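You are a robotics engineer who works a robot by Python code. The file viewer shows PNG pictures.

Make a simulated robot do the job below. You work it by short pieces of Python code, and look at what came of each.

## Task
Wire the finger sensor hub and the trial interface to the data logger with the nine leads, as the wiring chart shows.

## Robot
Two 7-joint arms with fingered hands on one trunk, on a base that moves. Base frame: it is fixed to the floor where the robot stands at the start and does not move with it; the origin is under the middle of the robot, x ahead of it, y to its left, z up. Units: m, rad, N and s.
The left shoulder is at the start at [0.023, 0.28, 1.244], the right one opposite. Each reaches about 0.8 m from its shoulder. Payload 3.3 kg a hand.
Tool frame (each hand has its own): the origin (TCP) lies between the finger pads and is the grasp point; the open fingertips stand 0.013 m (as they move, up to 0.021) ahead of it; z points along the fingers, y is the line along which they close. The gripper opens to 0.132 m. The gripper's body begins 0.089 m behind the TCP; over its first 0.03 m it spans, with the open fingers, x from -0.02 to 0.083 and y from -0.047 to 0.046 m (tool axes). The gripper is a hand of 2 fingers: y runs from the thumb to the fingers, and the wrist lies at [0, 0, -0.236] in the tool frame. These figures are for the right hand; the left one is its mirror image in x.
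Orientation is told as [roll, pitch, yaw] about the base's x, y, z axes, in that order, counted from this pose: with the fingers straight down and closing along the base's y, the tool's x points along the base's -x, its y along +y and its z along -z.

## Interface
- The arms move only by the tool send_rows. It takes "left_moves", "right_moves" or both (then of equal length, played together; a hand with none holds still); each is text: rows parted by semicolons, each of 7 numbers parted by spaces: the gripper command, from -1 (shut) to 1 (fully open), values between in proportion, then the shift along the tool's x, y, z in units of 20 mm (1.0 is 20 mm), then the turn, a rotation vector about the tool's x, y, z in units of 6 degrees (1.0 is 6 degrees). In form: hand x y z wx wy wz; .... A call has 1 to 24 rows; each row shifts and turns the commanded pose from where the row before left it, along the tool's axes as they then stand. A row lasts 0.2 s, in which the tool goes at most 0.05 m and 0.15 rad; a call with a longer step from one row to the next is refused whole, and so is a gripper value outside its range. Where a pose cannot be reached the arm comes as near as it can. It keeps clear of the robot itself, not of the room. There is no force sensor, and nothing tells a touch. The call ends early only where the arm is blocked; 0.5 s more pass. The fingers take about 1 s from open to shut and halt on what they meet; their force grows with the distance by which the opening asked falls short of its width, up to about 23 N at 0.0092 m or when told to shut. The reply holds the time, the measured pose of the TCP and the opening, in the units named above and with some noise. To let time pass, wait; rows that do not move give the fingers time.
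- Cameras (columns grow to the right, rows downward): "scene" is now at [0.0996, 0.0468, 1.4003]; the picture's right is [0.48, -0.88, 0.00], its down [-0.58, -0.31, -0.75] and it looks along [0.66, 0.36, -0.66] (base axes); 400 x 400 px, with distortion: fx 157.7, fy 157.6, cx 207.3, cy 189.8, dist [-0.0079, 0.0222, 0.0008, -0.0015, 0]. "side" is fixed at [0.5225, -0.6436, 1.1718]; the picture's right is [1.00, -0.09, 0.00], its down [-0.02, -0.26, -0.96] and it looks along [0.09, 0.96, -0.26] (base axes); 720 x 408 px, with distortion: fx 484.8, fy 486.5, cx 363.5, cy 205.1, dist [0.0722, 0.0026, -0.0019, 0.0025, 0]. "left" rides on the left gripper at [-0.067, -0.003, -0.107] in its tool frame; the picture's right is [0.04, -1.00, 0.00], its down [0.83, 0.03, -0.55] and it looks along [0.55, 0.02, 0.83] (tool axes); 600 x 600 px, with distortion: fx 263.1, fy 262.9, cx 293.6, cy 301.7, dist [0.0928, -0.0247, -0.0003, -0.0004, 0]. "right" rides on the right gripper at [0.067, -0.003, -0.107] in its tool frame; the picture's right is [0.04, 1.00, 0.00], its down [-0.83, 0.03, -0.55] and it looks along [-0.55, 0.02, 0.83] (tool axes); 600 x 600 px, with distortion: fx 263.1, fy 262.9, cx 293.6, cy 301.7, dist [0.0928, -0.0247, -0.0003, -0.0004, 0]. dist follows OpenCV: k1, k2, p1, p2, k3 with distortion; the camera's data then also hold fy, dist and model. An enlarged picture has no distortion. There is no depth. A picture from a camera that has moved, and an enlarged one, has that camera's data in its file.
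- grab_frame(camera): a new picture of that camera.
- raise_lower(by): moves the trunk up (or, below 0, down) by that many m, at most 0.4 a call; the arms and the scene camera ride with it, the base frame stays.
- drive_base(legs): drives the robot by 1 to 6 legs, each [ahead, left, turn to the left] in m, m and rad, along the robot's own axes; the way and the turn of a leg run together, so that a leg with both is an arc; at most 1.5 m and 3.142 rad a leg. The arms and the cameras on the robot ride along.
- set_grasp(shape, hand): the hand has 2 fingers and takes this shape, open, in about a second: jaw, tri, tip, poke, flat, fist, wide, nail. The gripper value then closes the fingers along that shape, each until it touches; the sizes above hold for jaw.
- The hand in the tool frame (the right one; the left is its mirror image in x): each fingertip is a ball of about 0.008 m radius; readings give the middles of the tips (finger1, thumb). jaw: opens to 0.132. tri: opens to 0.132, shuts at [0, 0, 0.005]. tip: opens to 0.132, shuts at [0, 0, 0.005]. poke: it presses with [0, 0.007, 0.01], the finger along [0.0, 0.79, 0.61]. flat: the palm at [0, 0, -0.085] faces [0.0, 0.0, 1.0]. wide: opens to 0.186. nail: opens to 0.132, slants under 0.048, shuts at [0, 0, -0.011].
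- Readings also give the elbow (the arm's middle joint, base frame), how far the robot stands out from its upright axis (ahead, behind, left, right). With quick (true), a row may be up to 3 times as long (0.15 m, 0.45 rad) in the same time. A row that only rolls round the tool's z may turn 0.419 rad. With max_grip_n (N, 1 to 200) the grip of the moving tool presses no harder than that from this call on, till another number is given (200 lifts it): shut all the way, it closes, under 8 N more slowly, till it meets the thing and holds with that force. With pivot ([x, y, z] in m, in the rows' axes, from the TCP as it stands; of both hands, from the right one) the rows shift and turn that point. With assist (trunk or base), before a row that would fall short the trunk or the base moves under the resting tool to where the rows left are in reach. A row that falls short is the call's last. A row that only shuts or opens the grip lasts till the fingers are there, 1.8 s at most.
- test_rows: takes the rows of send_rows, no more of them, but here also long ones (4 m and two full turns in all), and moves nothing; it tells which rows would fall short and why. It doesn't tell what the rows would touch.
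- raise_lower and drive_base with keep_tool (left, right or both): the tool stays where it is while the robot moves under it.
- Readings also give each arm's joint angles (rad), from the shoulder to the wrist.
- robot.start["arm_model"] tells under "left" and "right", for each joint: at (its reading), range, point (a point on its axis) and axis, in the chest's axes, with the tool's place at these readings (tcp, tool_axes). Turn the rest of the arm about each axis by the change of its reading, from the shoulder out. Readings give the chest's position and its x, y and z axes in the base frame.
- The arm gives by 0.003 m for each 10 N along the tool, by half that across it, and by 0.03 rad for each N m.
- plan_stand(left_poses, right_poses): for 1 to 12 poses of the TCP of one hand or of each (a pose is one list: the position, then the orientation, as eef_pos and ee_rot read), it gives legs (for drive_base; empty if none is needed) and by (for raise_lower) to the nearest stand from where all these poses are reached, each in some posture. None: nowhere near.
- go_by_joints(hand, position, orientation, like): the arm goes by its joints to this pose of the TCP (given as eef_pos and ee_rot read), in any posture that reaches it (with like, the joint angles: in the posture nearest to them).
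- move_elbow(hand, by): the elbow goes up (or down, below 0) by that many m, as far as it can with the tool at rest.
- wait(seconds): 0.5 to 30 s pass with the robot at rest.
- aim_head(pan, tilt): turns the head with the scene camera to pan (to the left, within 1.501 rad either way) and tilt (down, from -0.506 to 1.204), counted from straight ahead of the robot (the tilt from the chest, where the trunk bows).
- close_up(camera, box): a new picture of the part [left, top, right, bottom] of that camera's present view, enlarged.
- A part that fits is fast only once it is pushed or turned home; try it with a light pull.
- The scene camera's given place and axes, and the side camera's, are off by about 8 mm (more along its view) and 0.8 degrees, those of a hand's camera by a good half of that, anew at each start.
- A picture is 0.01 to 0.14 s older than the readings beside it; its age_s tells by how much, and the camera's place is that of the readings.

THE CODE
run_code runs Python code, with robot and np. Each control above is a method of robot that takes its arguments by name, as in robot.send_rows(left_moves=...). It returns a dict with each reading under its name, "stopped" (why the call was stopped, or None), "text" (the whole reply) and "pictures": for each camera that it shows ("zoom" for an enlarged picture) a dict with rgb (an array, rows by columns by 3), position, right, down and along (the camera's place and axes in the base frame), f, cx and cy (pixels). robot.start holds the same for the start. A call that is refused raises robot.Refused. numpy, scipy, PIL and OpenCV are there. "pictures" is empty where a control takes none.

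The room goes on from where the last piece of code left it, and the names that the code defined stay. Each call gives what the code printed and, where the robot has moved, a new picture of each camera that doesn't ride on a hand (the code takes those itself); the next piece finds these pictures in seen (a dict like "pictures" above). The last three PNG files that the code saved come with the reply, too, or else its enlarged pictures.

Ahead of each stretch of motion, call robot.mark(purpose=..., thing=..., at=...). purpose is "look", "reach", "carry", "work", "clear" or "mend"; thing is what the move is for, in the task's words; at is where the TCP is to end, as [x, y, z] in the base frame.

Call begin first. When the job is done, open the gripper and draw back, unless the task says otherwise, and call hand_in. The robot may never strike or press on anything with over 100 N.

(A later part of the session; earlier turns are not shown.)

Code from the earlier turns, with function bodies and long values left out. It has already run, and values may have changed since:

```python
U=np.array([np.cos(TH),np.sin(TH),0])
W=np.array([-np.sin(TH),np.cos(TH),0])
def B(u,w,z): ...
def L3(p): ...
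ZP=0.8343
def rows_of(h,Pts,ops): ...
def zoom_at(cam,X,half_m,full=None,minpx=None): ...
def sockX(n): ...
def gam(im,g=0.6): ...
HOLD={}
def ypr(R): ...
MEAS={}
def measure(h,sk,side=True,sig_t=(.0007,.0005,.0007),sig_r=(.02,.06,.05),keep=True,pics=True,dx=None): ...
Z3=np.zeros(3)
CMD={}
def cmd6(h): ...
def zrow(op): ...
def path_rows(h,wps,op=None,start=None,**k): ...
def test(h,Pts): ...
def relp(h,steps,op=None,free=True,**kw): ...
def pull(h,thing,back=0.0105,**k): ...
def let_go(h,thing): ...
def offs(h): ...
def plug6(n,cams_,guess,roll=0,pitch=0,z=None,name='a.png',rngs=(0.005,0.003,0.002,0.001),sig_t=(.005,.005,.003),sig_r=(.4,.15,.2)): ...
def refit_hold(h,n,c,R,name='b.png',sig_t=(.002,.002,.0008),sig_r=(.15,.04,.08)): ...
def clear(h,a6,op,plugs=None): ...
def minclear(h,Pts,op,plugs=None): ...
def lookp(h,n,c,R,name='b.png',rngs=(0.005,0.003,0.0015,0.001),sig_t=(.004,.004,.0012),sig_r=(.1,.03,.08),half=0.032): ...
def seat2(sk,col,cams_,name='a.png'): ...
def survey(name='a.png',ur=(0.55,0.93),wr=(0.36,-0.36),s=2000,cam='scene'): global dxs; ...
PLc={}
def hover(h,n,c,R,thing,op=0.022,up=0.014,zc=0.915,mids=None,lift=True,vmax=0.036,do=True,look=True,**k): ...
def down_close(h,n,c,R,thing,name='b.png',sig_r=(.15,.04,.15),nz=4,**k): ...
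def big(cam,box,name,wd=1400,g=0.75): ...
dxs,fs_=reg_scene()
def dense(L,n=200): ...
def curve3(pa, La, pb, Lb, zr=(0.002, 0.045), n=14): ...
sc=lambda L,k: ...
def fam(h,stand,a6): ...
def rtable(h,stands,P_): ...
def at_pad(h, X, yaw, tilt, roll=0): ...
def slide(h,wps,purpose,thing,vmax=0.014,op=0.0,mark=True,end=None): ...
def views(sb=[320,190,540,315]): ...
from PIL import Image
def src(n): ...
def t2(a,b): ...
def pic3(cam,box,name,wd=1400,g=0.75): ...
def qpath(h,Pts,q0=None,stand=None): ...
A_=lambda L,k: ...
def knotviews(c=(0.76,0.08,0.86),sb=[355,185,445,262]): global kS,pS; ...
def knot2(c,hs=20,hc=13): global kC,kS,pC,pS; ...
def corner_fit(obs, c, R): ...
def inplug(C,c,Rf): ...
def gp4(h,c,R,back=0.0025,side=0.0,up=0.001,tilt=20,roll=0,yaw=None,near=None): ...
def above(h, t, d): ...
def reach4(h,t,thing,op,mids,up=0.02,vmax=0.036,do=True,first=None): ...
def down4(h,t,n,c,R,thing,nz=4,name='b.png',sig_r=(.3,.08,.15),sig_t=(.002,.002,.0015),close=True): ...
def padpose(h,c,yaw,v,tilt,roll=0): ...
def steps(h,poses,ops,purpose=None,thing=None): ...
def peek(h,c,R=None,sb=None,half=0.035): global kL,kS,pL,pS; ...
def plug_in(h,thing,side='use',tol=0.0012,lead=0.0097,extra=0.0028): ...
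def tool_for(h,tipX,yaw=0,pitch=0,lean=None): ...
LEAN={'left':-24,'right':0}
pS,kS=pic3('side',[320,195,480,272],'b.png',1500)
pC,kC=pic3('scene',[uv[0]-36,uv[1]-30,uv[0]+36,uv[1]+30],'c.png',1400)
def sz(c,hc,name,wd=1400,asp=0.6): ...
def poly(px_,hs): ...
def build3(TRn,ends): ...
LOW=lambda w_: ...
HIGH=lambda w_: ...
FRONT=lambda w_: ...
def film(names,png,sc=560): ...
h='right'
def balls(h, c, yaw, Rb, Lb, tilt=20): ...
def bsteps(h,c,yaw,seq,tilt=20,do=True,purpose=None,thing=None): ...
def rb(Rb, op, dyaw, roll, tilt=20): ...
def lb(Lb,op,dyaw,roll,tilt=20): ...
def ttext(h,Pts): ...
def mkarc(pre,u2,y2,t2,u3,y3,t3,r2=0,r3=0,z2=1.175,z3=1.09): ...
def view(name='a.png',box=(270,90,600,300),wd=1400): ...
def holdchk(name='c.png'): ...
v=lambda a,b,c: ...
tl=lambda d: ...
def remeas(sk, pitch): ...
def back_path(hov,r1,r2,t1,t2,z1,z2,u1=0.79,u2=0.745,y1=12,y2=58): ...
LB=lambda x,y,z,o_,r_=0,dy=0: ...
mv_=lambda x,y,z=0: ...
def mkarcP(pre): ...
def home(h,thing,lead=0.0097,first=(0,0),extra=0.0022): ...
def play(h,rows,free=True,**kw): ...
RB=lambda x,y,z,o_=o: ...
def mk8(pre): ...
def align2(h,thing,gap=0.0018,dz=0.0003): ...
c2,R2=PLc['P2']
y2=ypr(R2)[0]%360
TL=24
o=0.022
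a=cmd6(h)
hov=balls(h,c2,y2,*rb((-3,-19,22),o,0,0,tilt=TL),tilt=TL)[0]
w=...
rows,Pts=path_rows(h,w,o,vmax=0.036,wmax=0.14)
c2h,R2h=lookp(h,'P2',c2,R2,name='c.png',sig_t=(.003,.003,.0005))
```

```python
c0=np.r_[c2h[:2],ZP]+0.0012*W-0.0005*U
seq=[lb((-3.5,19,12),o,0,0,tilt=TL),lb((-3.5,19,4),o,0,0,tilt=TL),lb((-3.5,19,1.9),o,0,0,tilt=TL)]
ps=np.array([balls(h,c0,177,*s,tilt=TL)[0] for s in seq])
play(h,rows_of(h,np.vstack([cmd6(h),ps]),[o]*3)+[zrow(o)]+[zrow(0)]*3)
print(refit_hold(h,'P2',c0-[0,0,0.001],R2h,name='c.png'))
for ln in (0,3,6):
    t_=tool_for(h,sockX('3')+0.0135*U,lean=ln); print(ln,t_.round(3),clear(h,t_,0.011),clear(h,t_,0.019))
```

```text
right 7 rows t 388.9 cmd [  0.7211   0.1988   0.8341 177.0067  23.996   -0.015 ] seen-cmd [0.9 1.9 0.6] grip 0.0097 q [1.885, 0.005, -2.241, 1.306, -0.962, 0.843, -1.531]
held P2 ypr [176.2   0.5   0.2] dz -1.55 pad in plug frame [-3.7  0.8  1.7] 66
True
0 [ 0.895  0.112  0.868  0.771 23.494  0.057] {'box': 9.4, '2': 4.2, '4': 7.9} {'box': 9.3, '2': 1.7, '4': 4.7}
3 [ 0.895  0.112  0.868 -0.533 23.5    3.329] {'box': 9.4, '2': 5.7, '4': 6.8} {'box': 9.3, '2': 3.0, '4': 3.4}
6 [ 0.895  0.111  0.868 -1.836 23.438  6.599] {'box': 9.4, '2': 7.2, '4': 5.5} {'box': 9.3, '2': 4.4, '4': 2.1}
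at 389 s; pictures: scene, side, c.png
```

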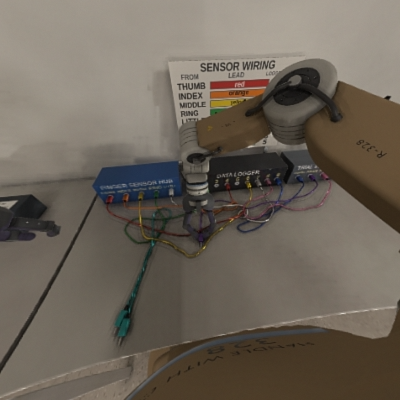

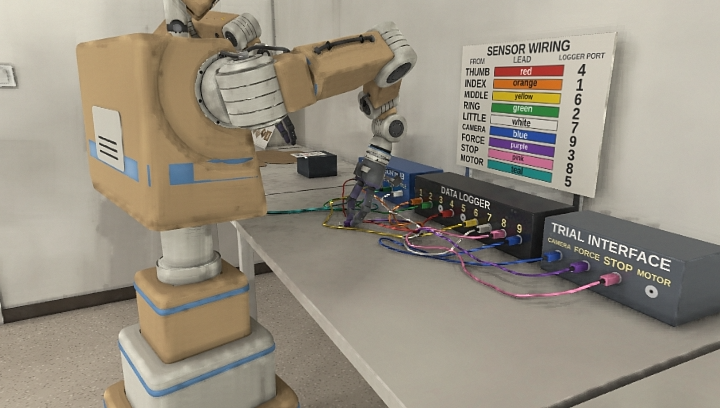

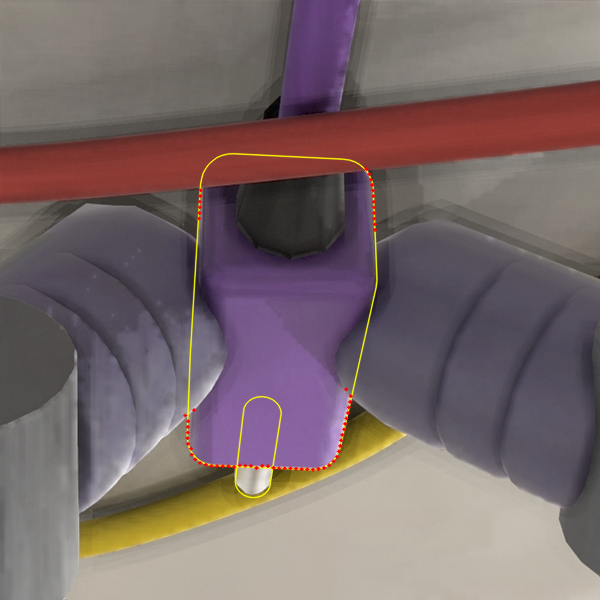

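```python
LEAN['right']=3.5
pre=tool_for(h,sockX('3')-0.006*U); print(pre.round(3))
def mk3(pre): return [np.r_[0.712,0.197,0.862,172,28,0],np.r_[0.715,0.19,0.905,138,34,0],np.r_[0.745,0.172,0.925,88,34,2],np.r_[0.787,0.142,0.92,36,29,3],np.r_[0.832,pre[1]+0.006,0.897,pre[3]+3,pre[4]+3,pre[5]],pre-[0.012,0,-0.002,0,0,0],pre]
arc=mk3(pre); rows,Pts=path_rows(h,arc,0.0,vmax=0.022,wmax=0.135); print(len(rows),minclear(h,Pts,0.011)); k=int(np.argmin(abs(Pts[:,3]-45))); print(k,Pts[k].round(3))
if test(h,Pts):
    robot.mark(purpose='carry',thing='purple lead',at=L3(B(*pre[:3]))); play(h,rows[:k]); holdchk(); knot2((0.78,0.13,0.86),hs=50,hc=30)
```

```text
[ 0.875  0.112  0.868 -0.75  23.495  3.874]
28 {'box': 28.9, '2': 9.8, '4': 10.1}
19 [ 0.779  0.148  0.921 44.56  29.866  2.826]
right 19 rows t 393.2 cmd [ 0.7785  0.1471  0.9214 44.5899 29.8894  2.7848] seen-cmd [-0.4 -1.5 -0.1] grip 0.01 q [1.885, 0.723, -1.7, 2.26, -1.143, -0.216, 0.946]
held P2 ypr [44.9 13.7  2.7] dz 86.47 pad in plug frame [-4.5  0.7  2.3] 80
slip mm [-1.   0.2  0.5] turn [-0.1 -7.3  0.3]
at 394 s; pictures: scene, side, c.png, a.png, b.png
```

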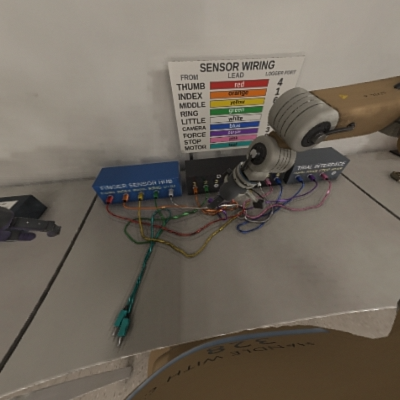

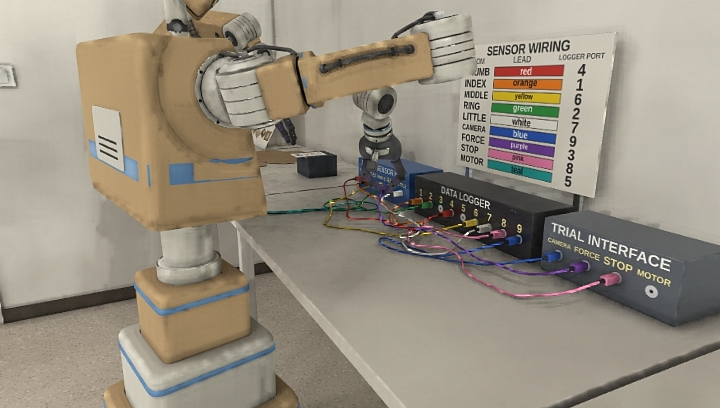

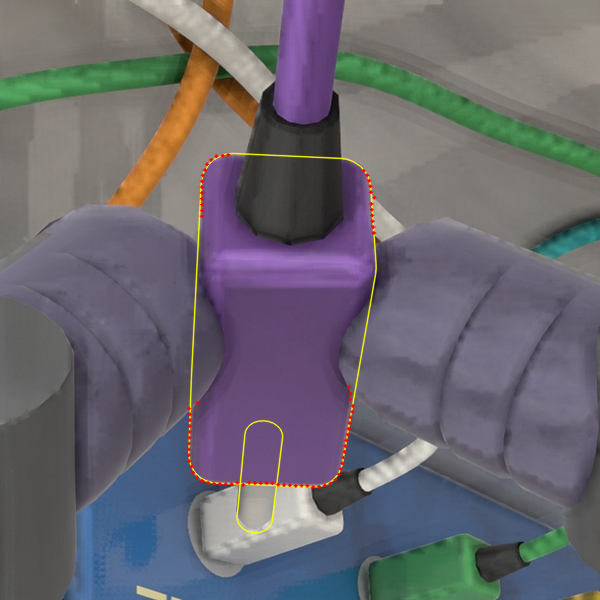

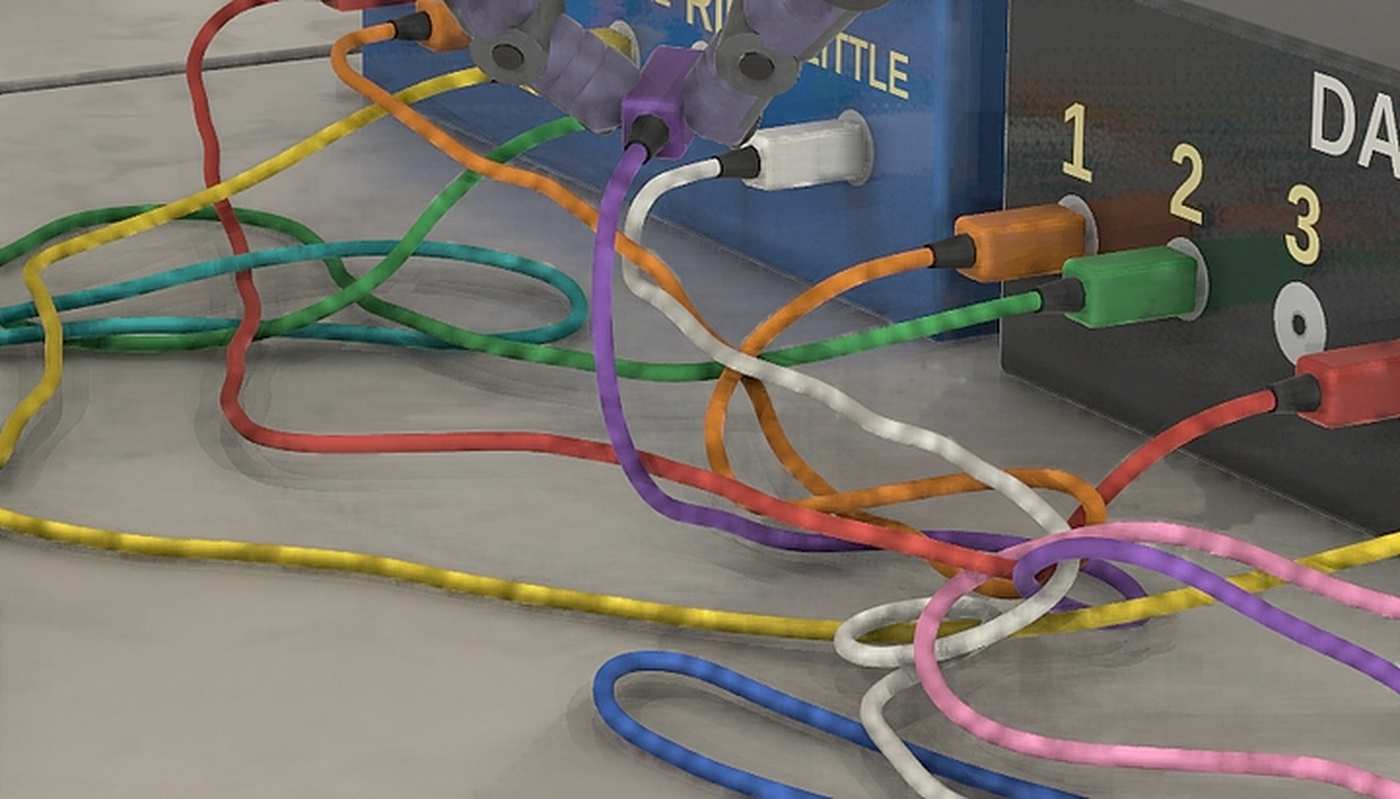

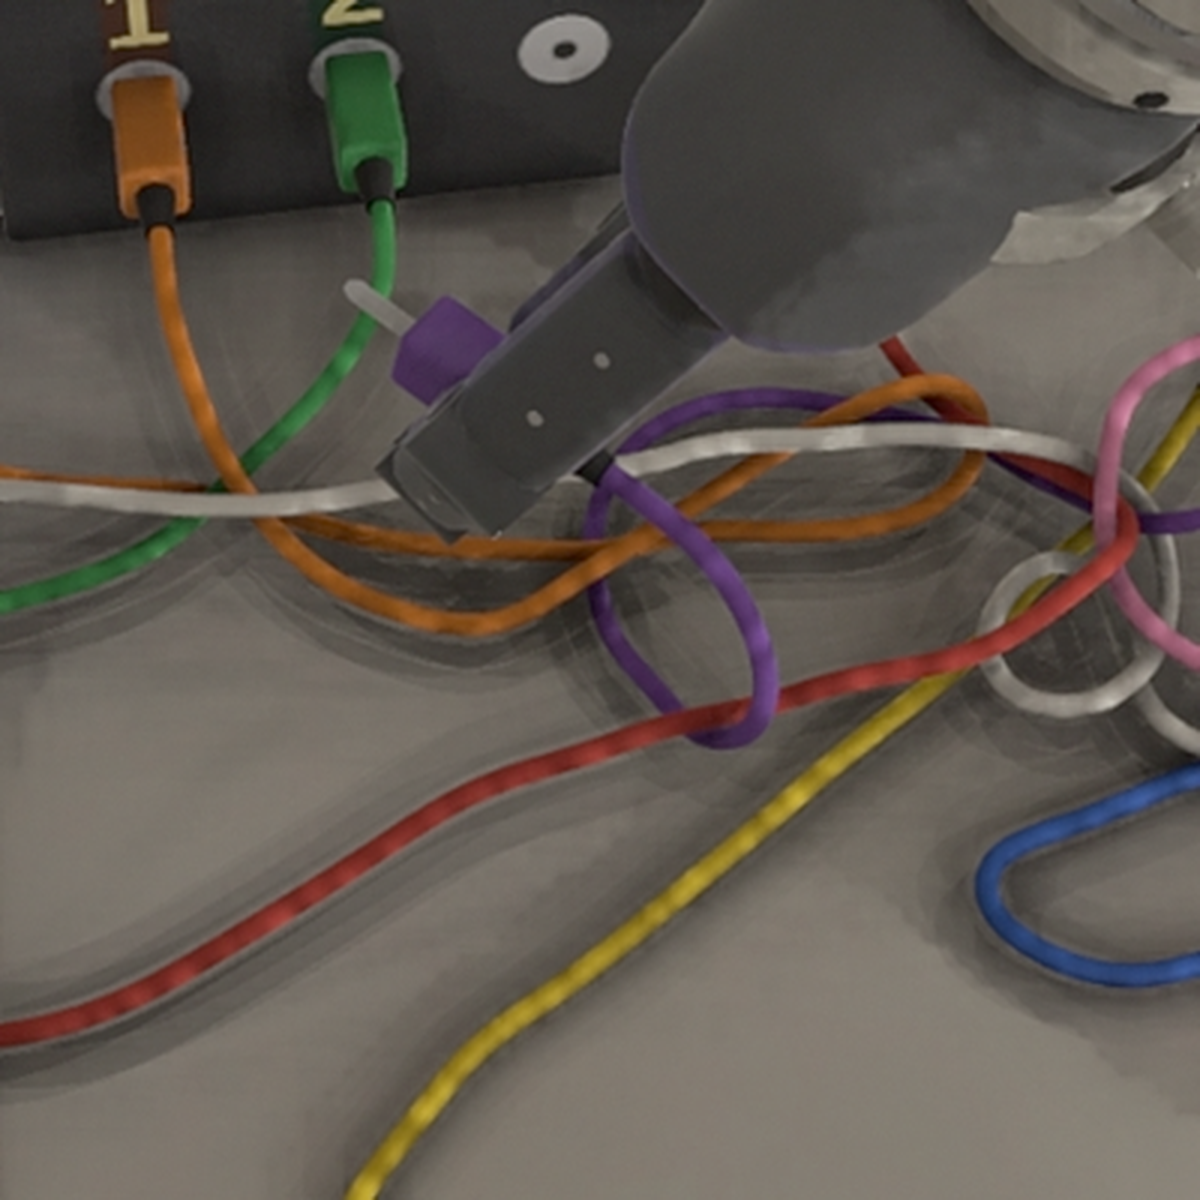

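```python
pre=tool_for(h,sockX('3')-0.006*U); print(pre.round(3))
w=[np.r_[0.832,pre[1]+0.007,0.897,pre[3]+7,pre[4]+4,pre[5]],pre-[0.012,0,-0.002,0,0,0],pre]
rows,Pts=path_rows(h,w,0.0,vmax=0.022,wmax=0.13); print(len(rows),minclear(h,Pts,0.011))
if test(h,Pts):
    play(h,rows+[zrow(0)]); measure(h,'3',side='use',sig_t=(.001,.0007,.001),sig_r=(.04,.15,.1)); view('c.png',(310,150,640,310))
    o_=offs(h)
    if np.abs(o_[1:]).max()<0.006 and -0.012<o_[0]<-0.002 and abs(ypr(MEAS[h]['R'])[1])<9: align2(h,'purple lead')
```

```text
[ 0.875  0.111  0.869 -0.485 16.165  3.585]
9 {'box': 29.7, '2': 10.4, '4': 10.5}
right 10 rows t 396.0 cmd [ 0.8752  0.1109  0.8693 -0.5143 16.1384  3.5883] seen-cmd [ 0.8 -1.5  0.6] grip 0.01 q [1.909, 0.429, -1.958, 1.644, -1.185, -0.023, 1.419]
rings [('3', 67), ('6', 32)] corr [-0.61 -1.03 -2.01  0.45 -1.34 -0.81  0.02] rms 0.093
hand: change [-0.13  0.03 -0.06] [-0.4  2.4 -0.4] tip-socket [-7.24 -3.11  0.07] yaw,pitch,roll [-0.4 -2.5  3. ] 79
both: tip-socket [-6.92 -3.17 -0.1 ] yaw,pitch,roll [-0.6 -2.3  2.4] [79, 55]
align [5.1 3.2 0.4] [0. 0. 0.]
right 3 rows t 397.2 cmd [ 0.8802  0.114   0.8696 -0.5172 16.1549  3.6016] seen-cmd [-0.4 -0.4 -0.3] grip 0.01 q [1.902, 0.414, -1.96, 1.609, -1.18, -0.017, 1.401]
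rings [('3', 51), ('5', 44), ('6', 31)] corr [-1.99 -0.04 -0.84 -0.51 -2.14 -0.57  0.03] rms 0.06
hand: change [-0.2  -0.02  0.04] [ 0.1 -0.2  0. ] tip-socket [-1.93  0.29 -0.69] yaw,pitch,roll [-0.5 -1.9  2.5] 79
both: tip-socket [-1.72  0.27 -0.96] yaw,pitch,roll [-0.6 -2.2  2.2] [79, 56]
at 397 s; pictures: scene, side, c.png, a.png, b.png
```

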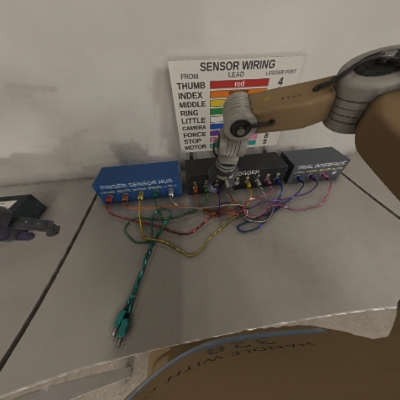

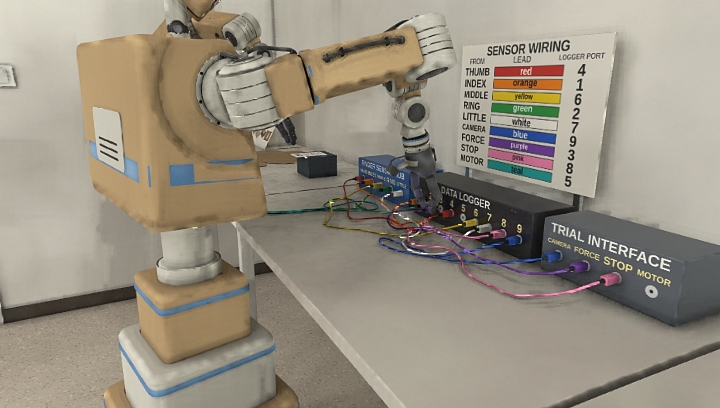

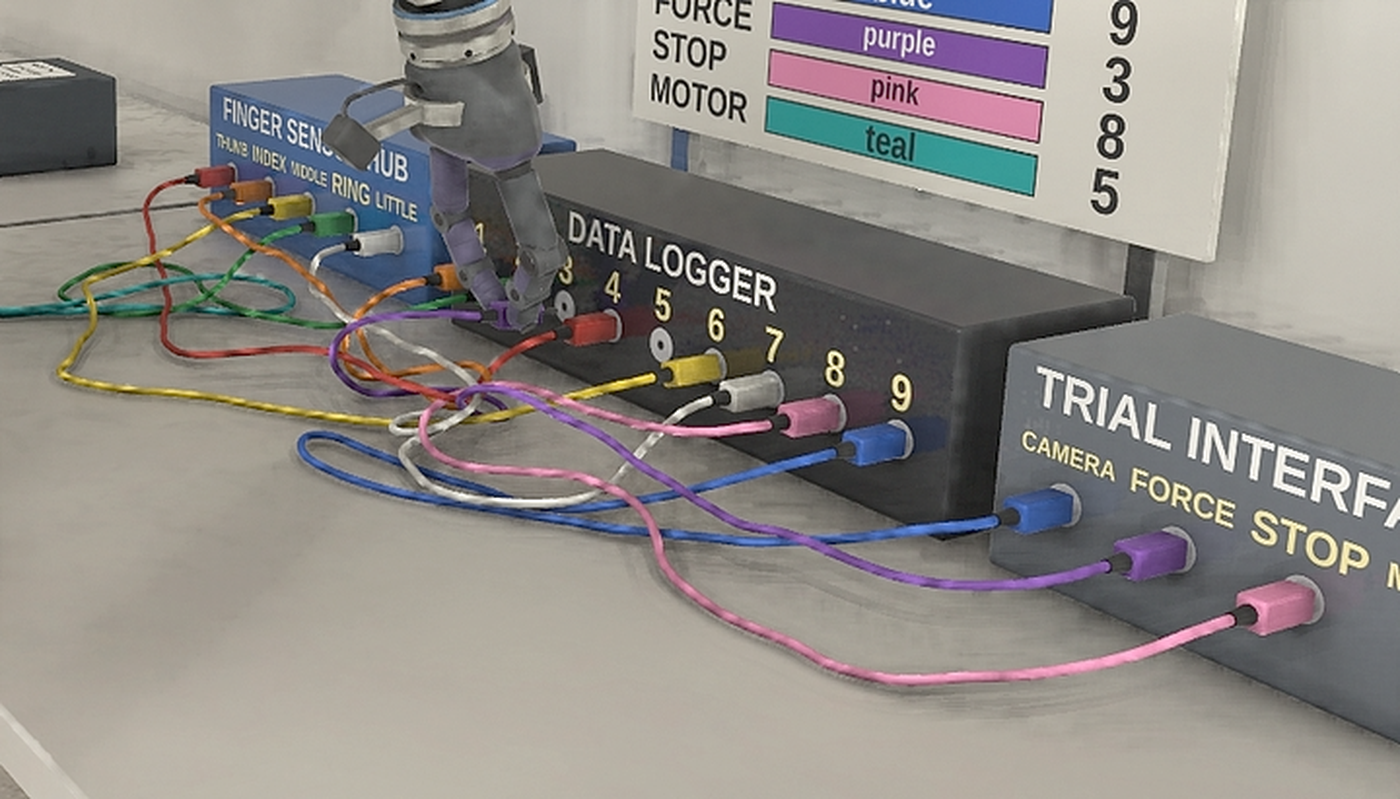

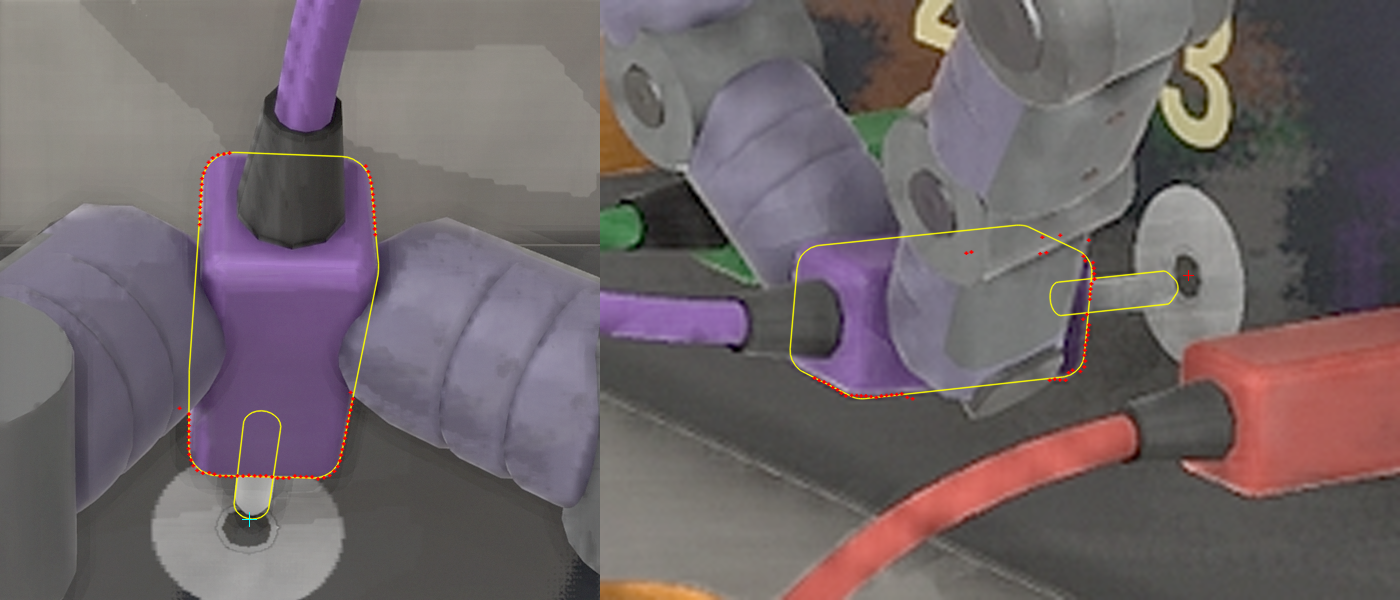

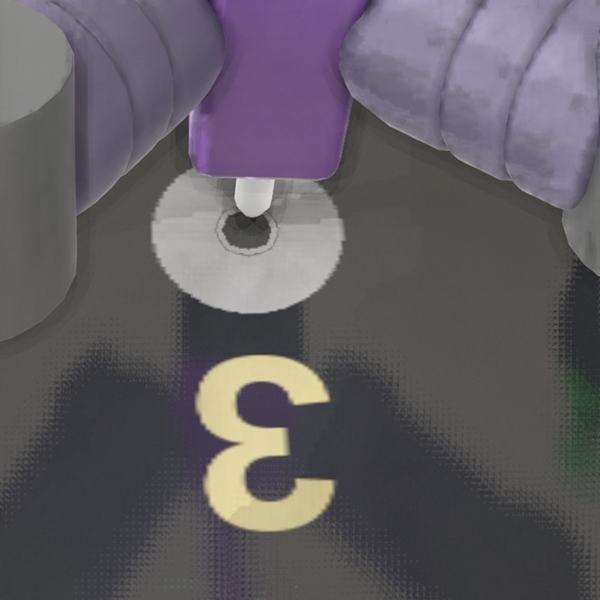

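```python
def push_in(h,thing,corr,tilt=0,lead=0.0097,extra=0.0024,rise=0):
    robot.mark(purpose='work',thing=thing,at=L3(CMD[h][0]+(0.0135-offs(h)[0])*U))
    g=-offs(h)[0]*1000; rest=13.5+lead*1000-1.5
    relp(h,[(v(g-1.0,*corr),tl(tilt)),(v(2.5,0,0),),(v(rest*0.18,0,rise*0.5),),(v(rest*0.25,0,rise*0.5),),(v(rest*0.25,0,0),),(v(rest*0.19,0,0),),(v(rest*0.13,0,0),),(Z3,)],free=False)
    measure(h,MEAS[h]['sk'],side='use',sig_t=(.003,.001,.001),sig_r=(.04,.1,.1))
    if offs(h)[0]<0.0124: print('not home'); return False
    dep=pull(h,thing,back=lead+extra,pics=False,side='use')
    if dep<0.0122: print('came loose',dep); return False
    let_go(h,thing); seat2(MEAS[h]['sk'],HOLD[h]['n'][0],[('side',None)],None); return True
print(push_in(h,'purple lead',(-0.25,0.25),tilt=2))
```

```text
right 8 rows t 398.9 cmd [ 0.9051  0.1137  0.8698 -0.5228 18.1547  3.6207] seen-cmd [-7.5 -1.1 -1.7] grip 0.0101 q [1.887, 0.398, -1.97, 1.522, -1.157, -0.016, 1.333]
rings [('1', 41), ('5', 72), ('6', 31)] corr [-1.    0.54 -1.57 -0.82  0.6   0.72  0.04] rms 0.054
hand: change [-2.27  0.28  0.46] [-0.1 -1.3 -0.1] tip-socket [13.43 -0.06  0.78] yaw,pitch,roll [-0.5  0.4  2.1] 76
both: tip-socket [13.4  -0.05  0.71] yaw,pitch,roll [-0.5  0.1  2.2] [77, 29]
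right 3 rows t 400.0 cmd [ 0.893   0.1137  0.8698 -0.5228 18.1547  3.6207] seen-cmd [ 1.7 -1.3 -1. ] grip 0.0096 q [1.892, 0.415, -1.96, 1.58, -1.164, -0.052, 1.372]
rings [('1', 44), ('5', 72), ('6', 31)] corr [-0.88  1.41 -0.86 -1.19 -0.01 -1.15  0.04] rms 0.056999999999999995
hand: change [ 1.43 -0.12 -0.14] [-0.   1.1  0.5] tip-socket [13.02 -0.05  0.82] yaw,pitch,roll [-0.2 -0.1  2.4] 75
both: tip-socket [13.27 -0.04  0.88] yaw,pitch,roll [-0.3  0.5  2.3] [75, 37]
right 2 rows t 401.1 cmd [ 0.893   0.1133  0.8697 -0.5471 18.1474  3.6691] seen-cmd [ 0.  -1.3 -0.5] grip 0.0197 q [1.894, 0.415, -1.96, 1.583, -1.166, -0.049, 1.375]
seated 3 centre-socket [-14.56   0.01   0.76] ypr [-0.1  0.   2.8] 137
seated 3 ['side'] [-14.08   0.07   0.24] ypr [ 0.1 -0.4  2.4] [43]
True
at 401 s; pictures: scene, side, a.png, b.png
```

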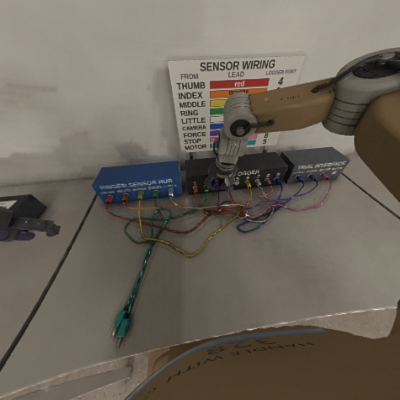

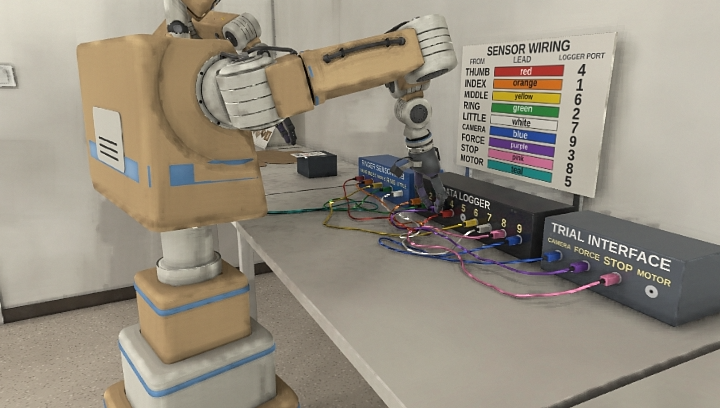

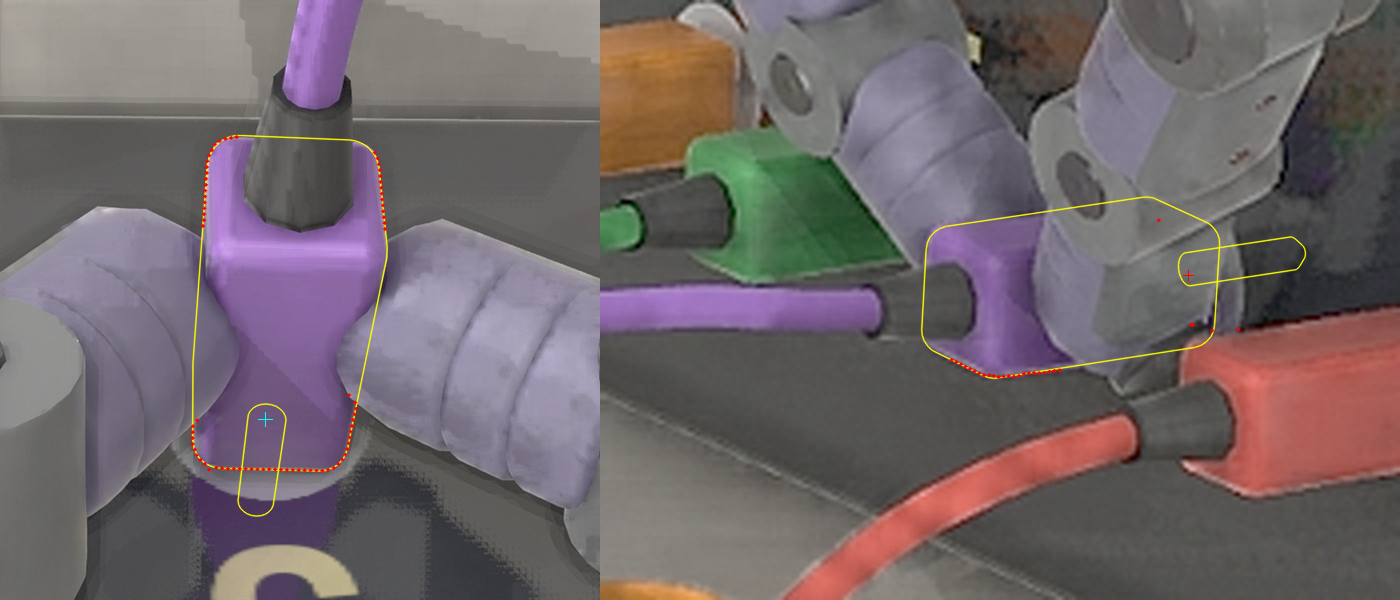

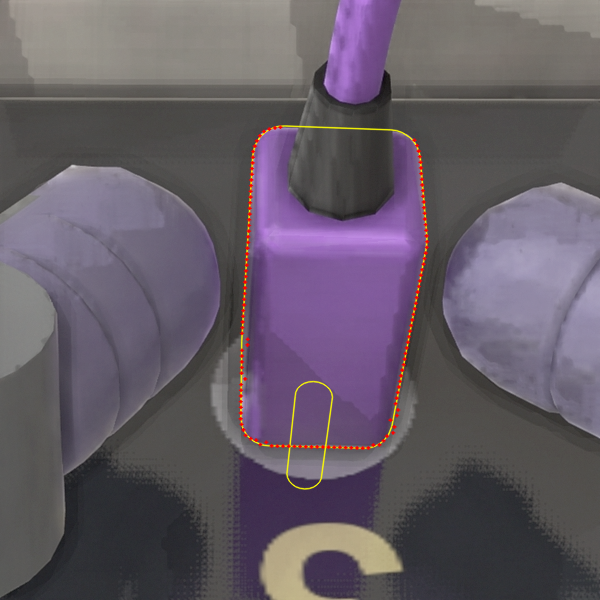

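```python
survey('c.png',ur=(0.48,0.93),wr=(0.56,-0.10),s=2300)
knot2((0.785,0.345,0.836),hs=32,hc=24)
```

```text
scene reg 3 [-0.1  0.6 -0.2 -1.4  0.6 -0.5]
at 401 s; pictures: c.png, a.png, b.png
```

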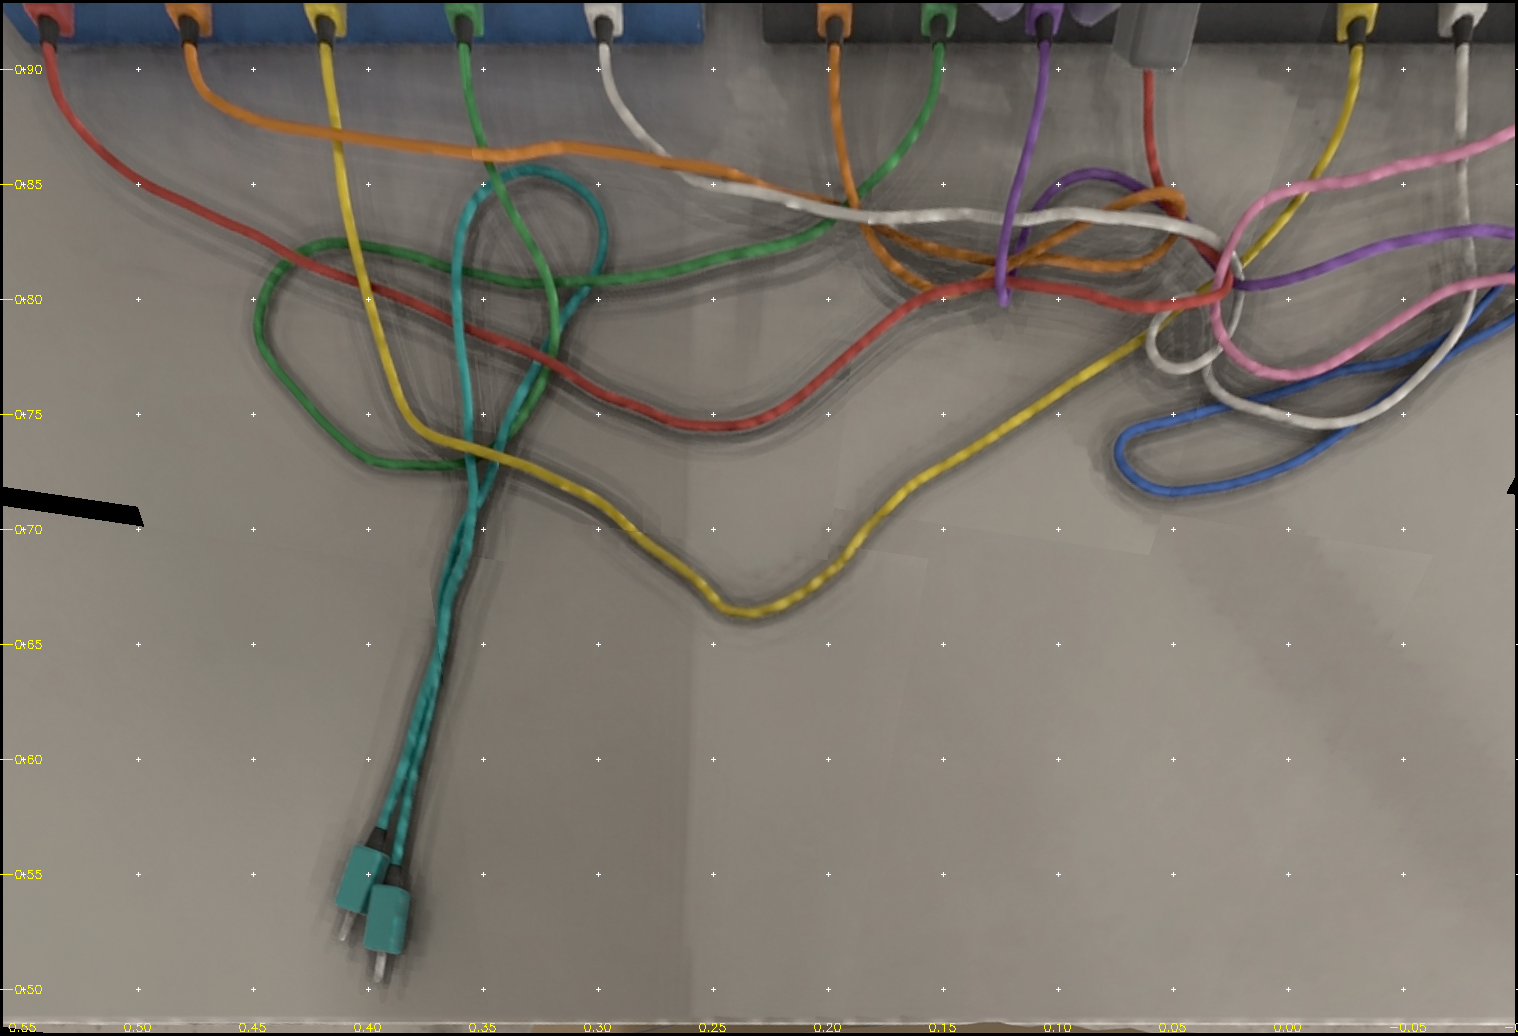

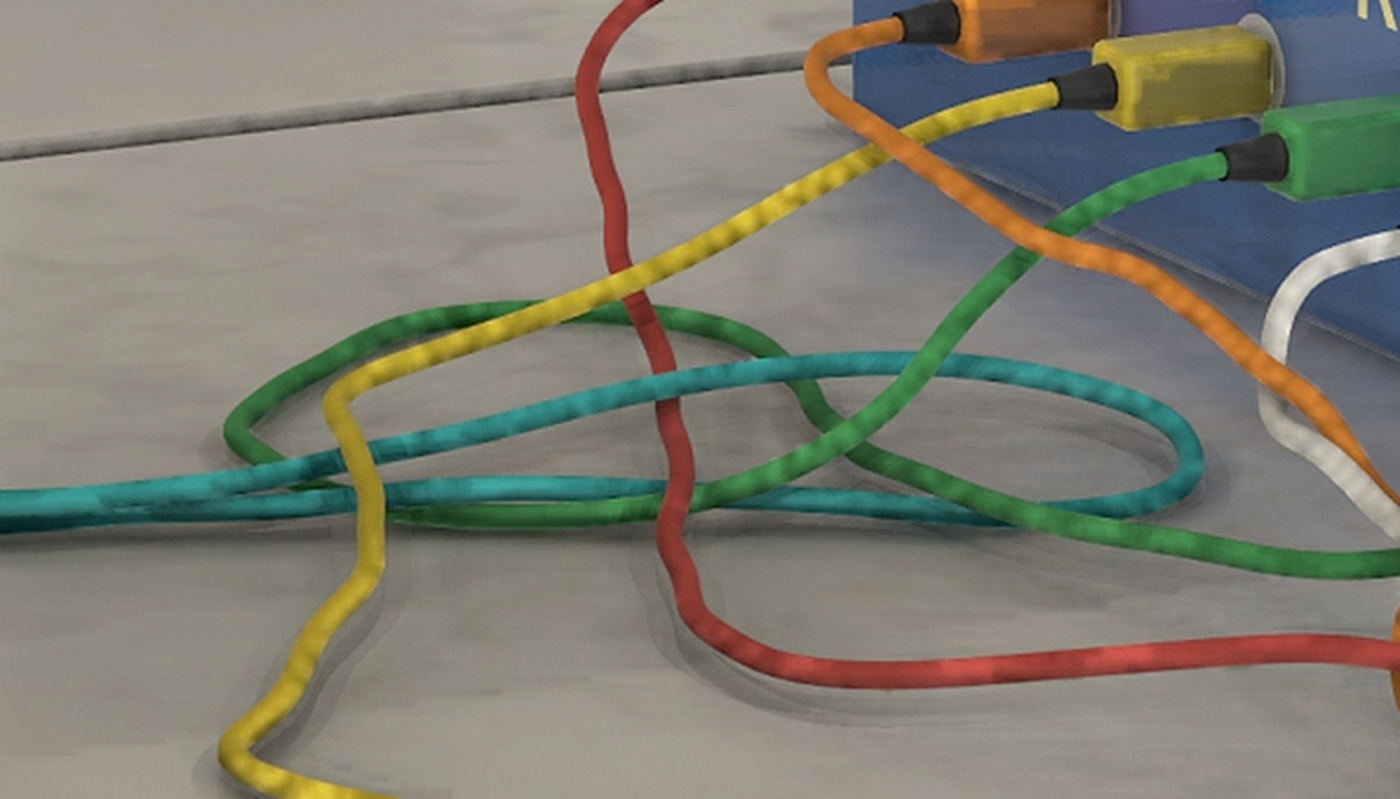

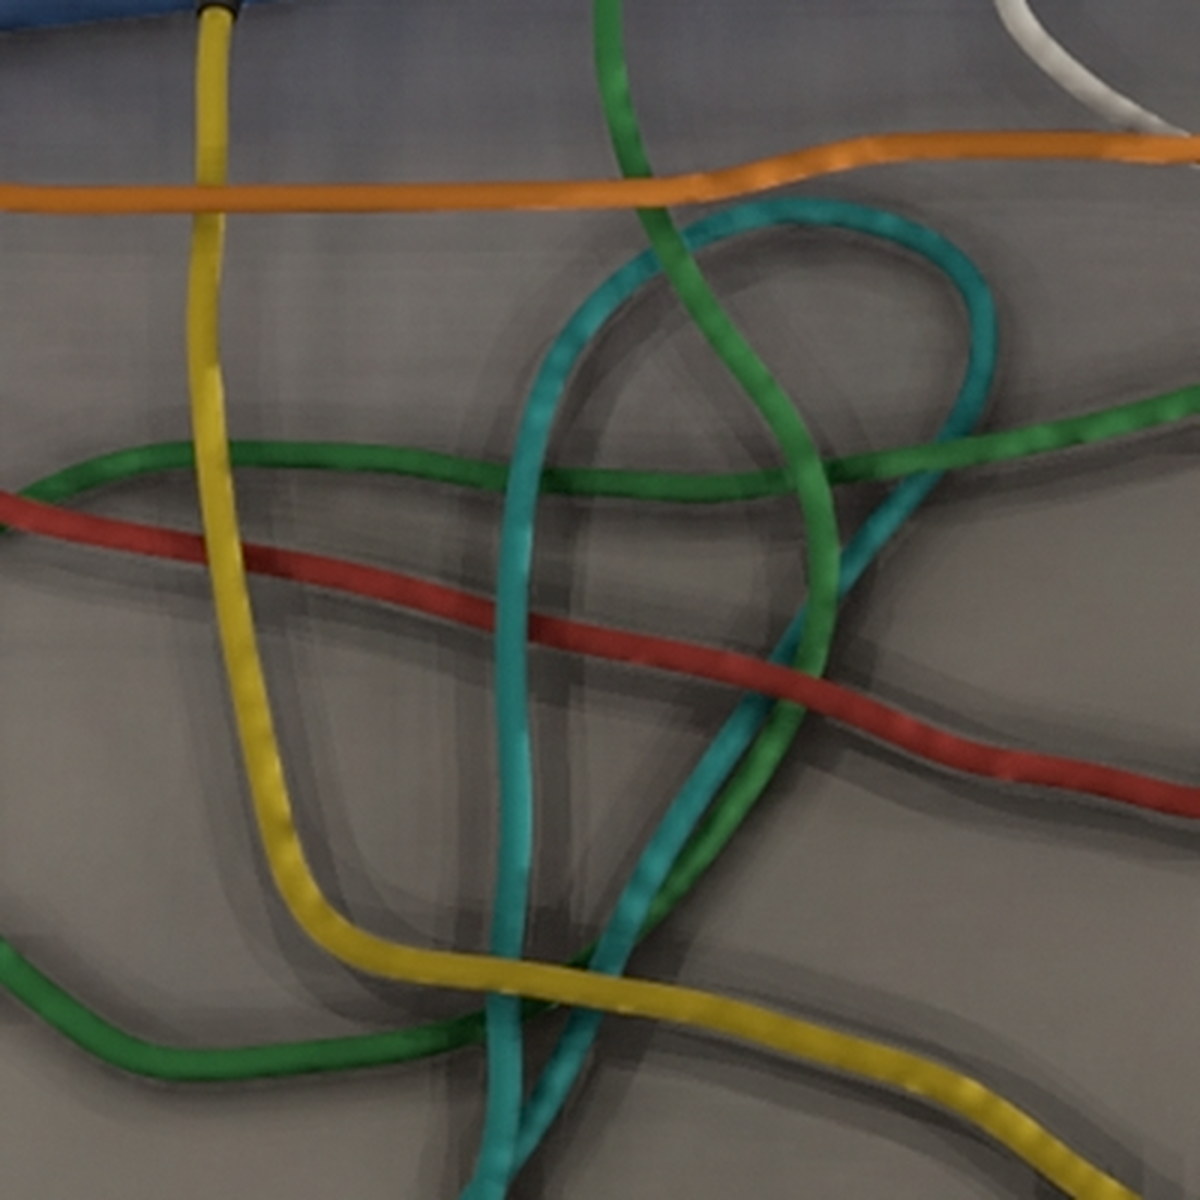

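```python
Ac=curve3(pC,A_([(507,950),(513,850),(512,750),(511,650),(520,520),(540,410),(585,320)],kC),pS,A_([(250,477),(380,452),(480,430),(580,403),(660,386),(780,368),(900,362),(1020,375)],kS),zr=(0.002,0.03),n=9); print(Ac.round(4))
Ye=curve3(pC,A_([(205,330),(215,480),(235,630),(270,800),(310,915),(400,962),(510,977)],kC),pS,A_([(880,155),(760,215),(640,275),(520,322),(400,365),(340,400),(355,450),(372,500)],kS),zr=(0.002,0.04),n=8); print(Ye.round(4))
knot2((0.62,0.375,0.833),hs=45,hc=32)
z=zoom_at('left',B(0.70,0.36,0.833),0.15)
if z is not None: Image.fromarray(gam(z['rgb'],0.75)).resize((1000,1000),Image.LANCZOS).save('c.png')
```

```text
[[0.7366 0.3548 0.0086 0.4472]
 [0.7475 0.355  0.0095 0.2841]
 [0.7588 0.3559 0.0104 0.2949]
 [0.7703 0.357  0.0116 0.6103]
 [0.7825 0.358  0.0122 0.4569]
 [0.7954 0.3586 0.0122 0.4646]
 [0.8086 0.3587 0.0122 0.2734]
 [0.8223 0.3576 0.0113 0.2726]
 [0.8354 0.3538 0.0098 0.3205]]
[[0.8274 0.4003 0.0275 0.4333]
 [0.8113 0.3984 0.0224 0.1312]
 [0.7947 0.3955 0.0185 0.273 ]
 [0.778  0.3912 0.0161 0.5293]
 [0.7614 0.3862 0.0143 0.2145]
 [0.7449 0.3802 0.0131 0.3408]
 [0.7351 0.3674 0.0122 0.2853]
 [0.7284 0.3516 0.0161 0.3638]]
at 401 s; pictures: a.png, b.png, c.png
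```

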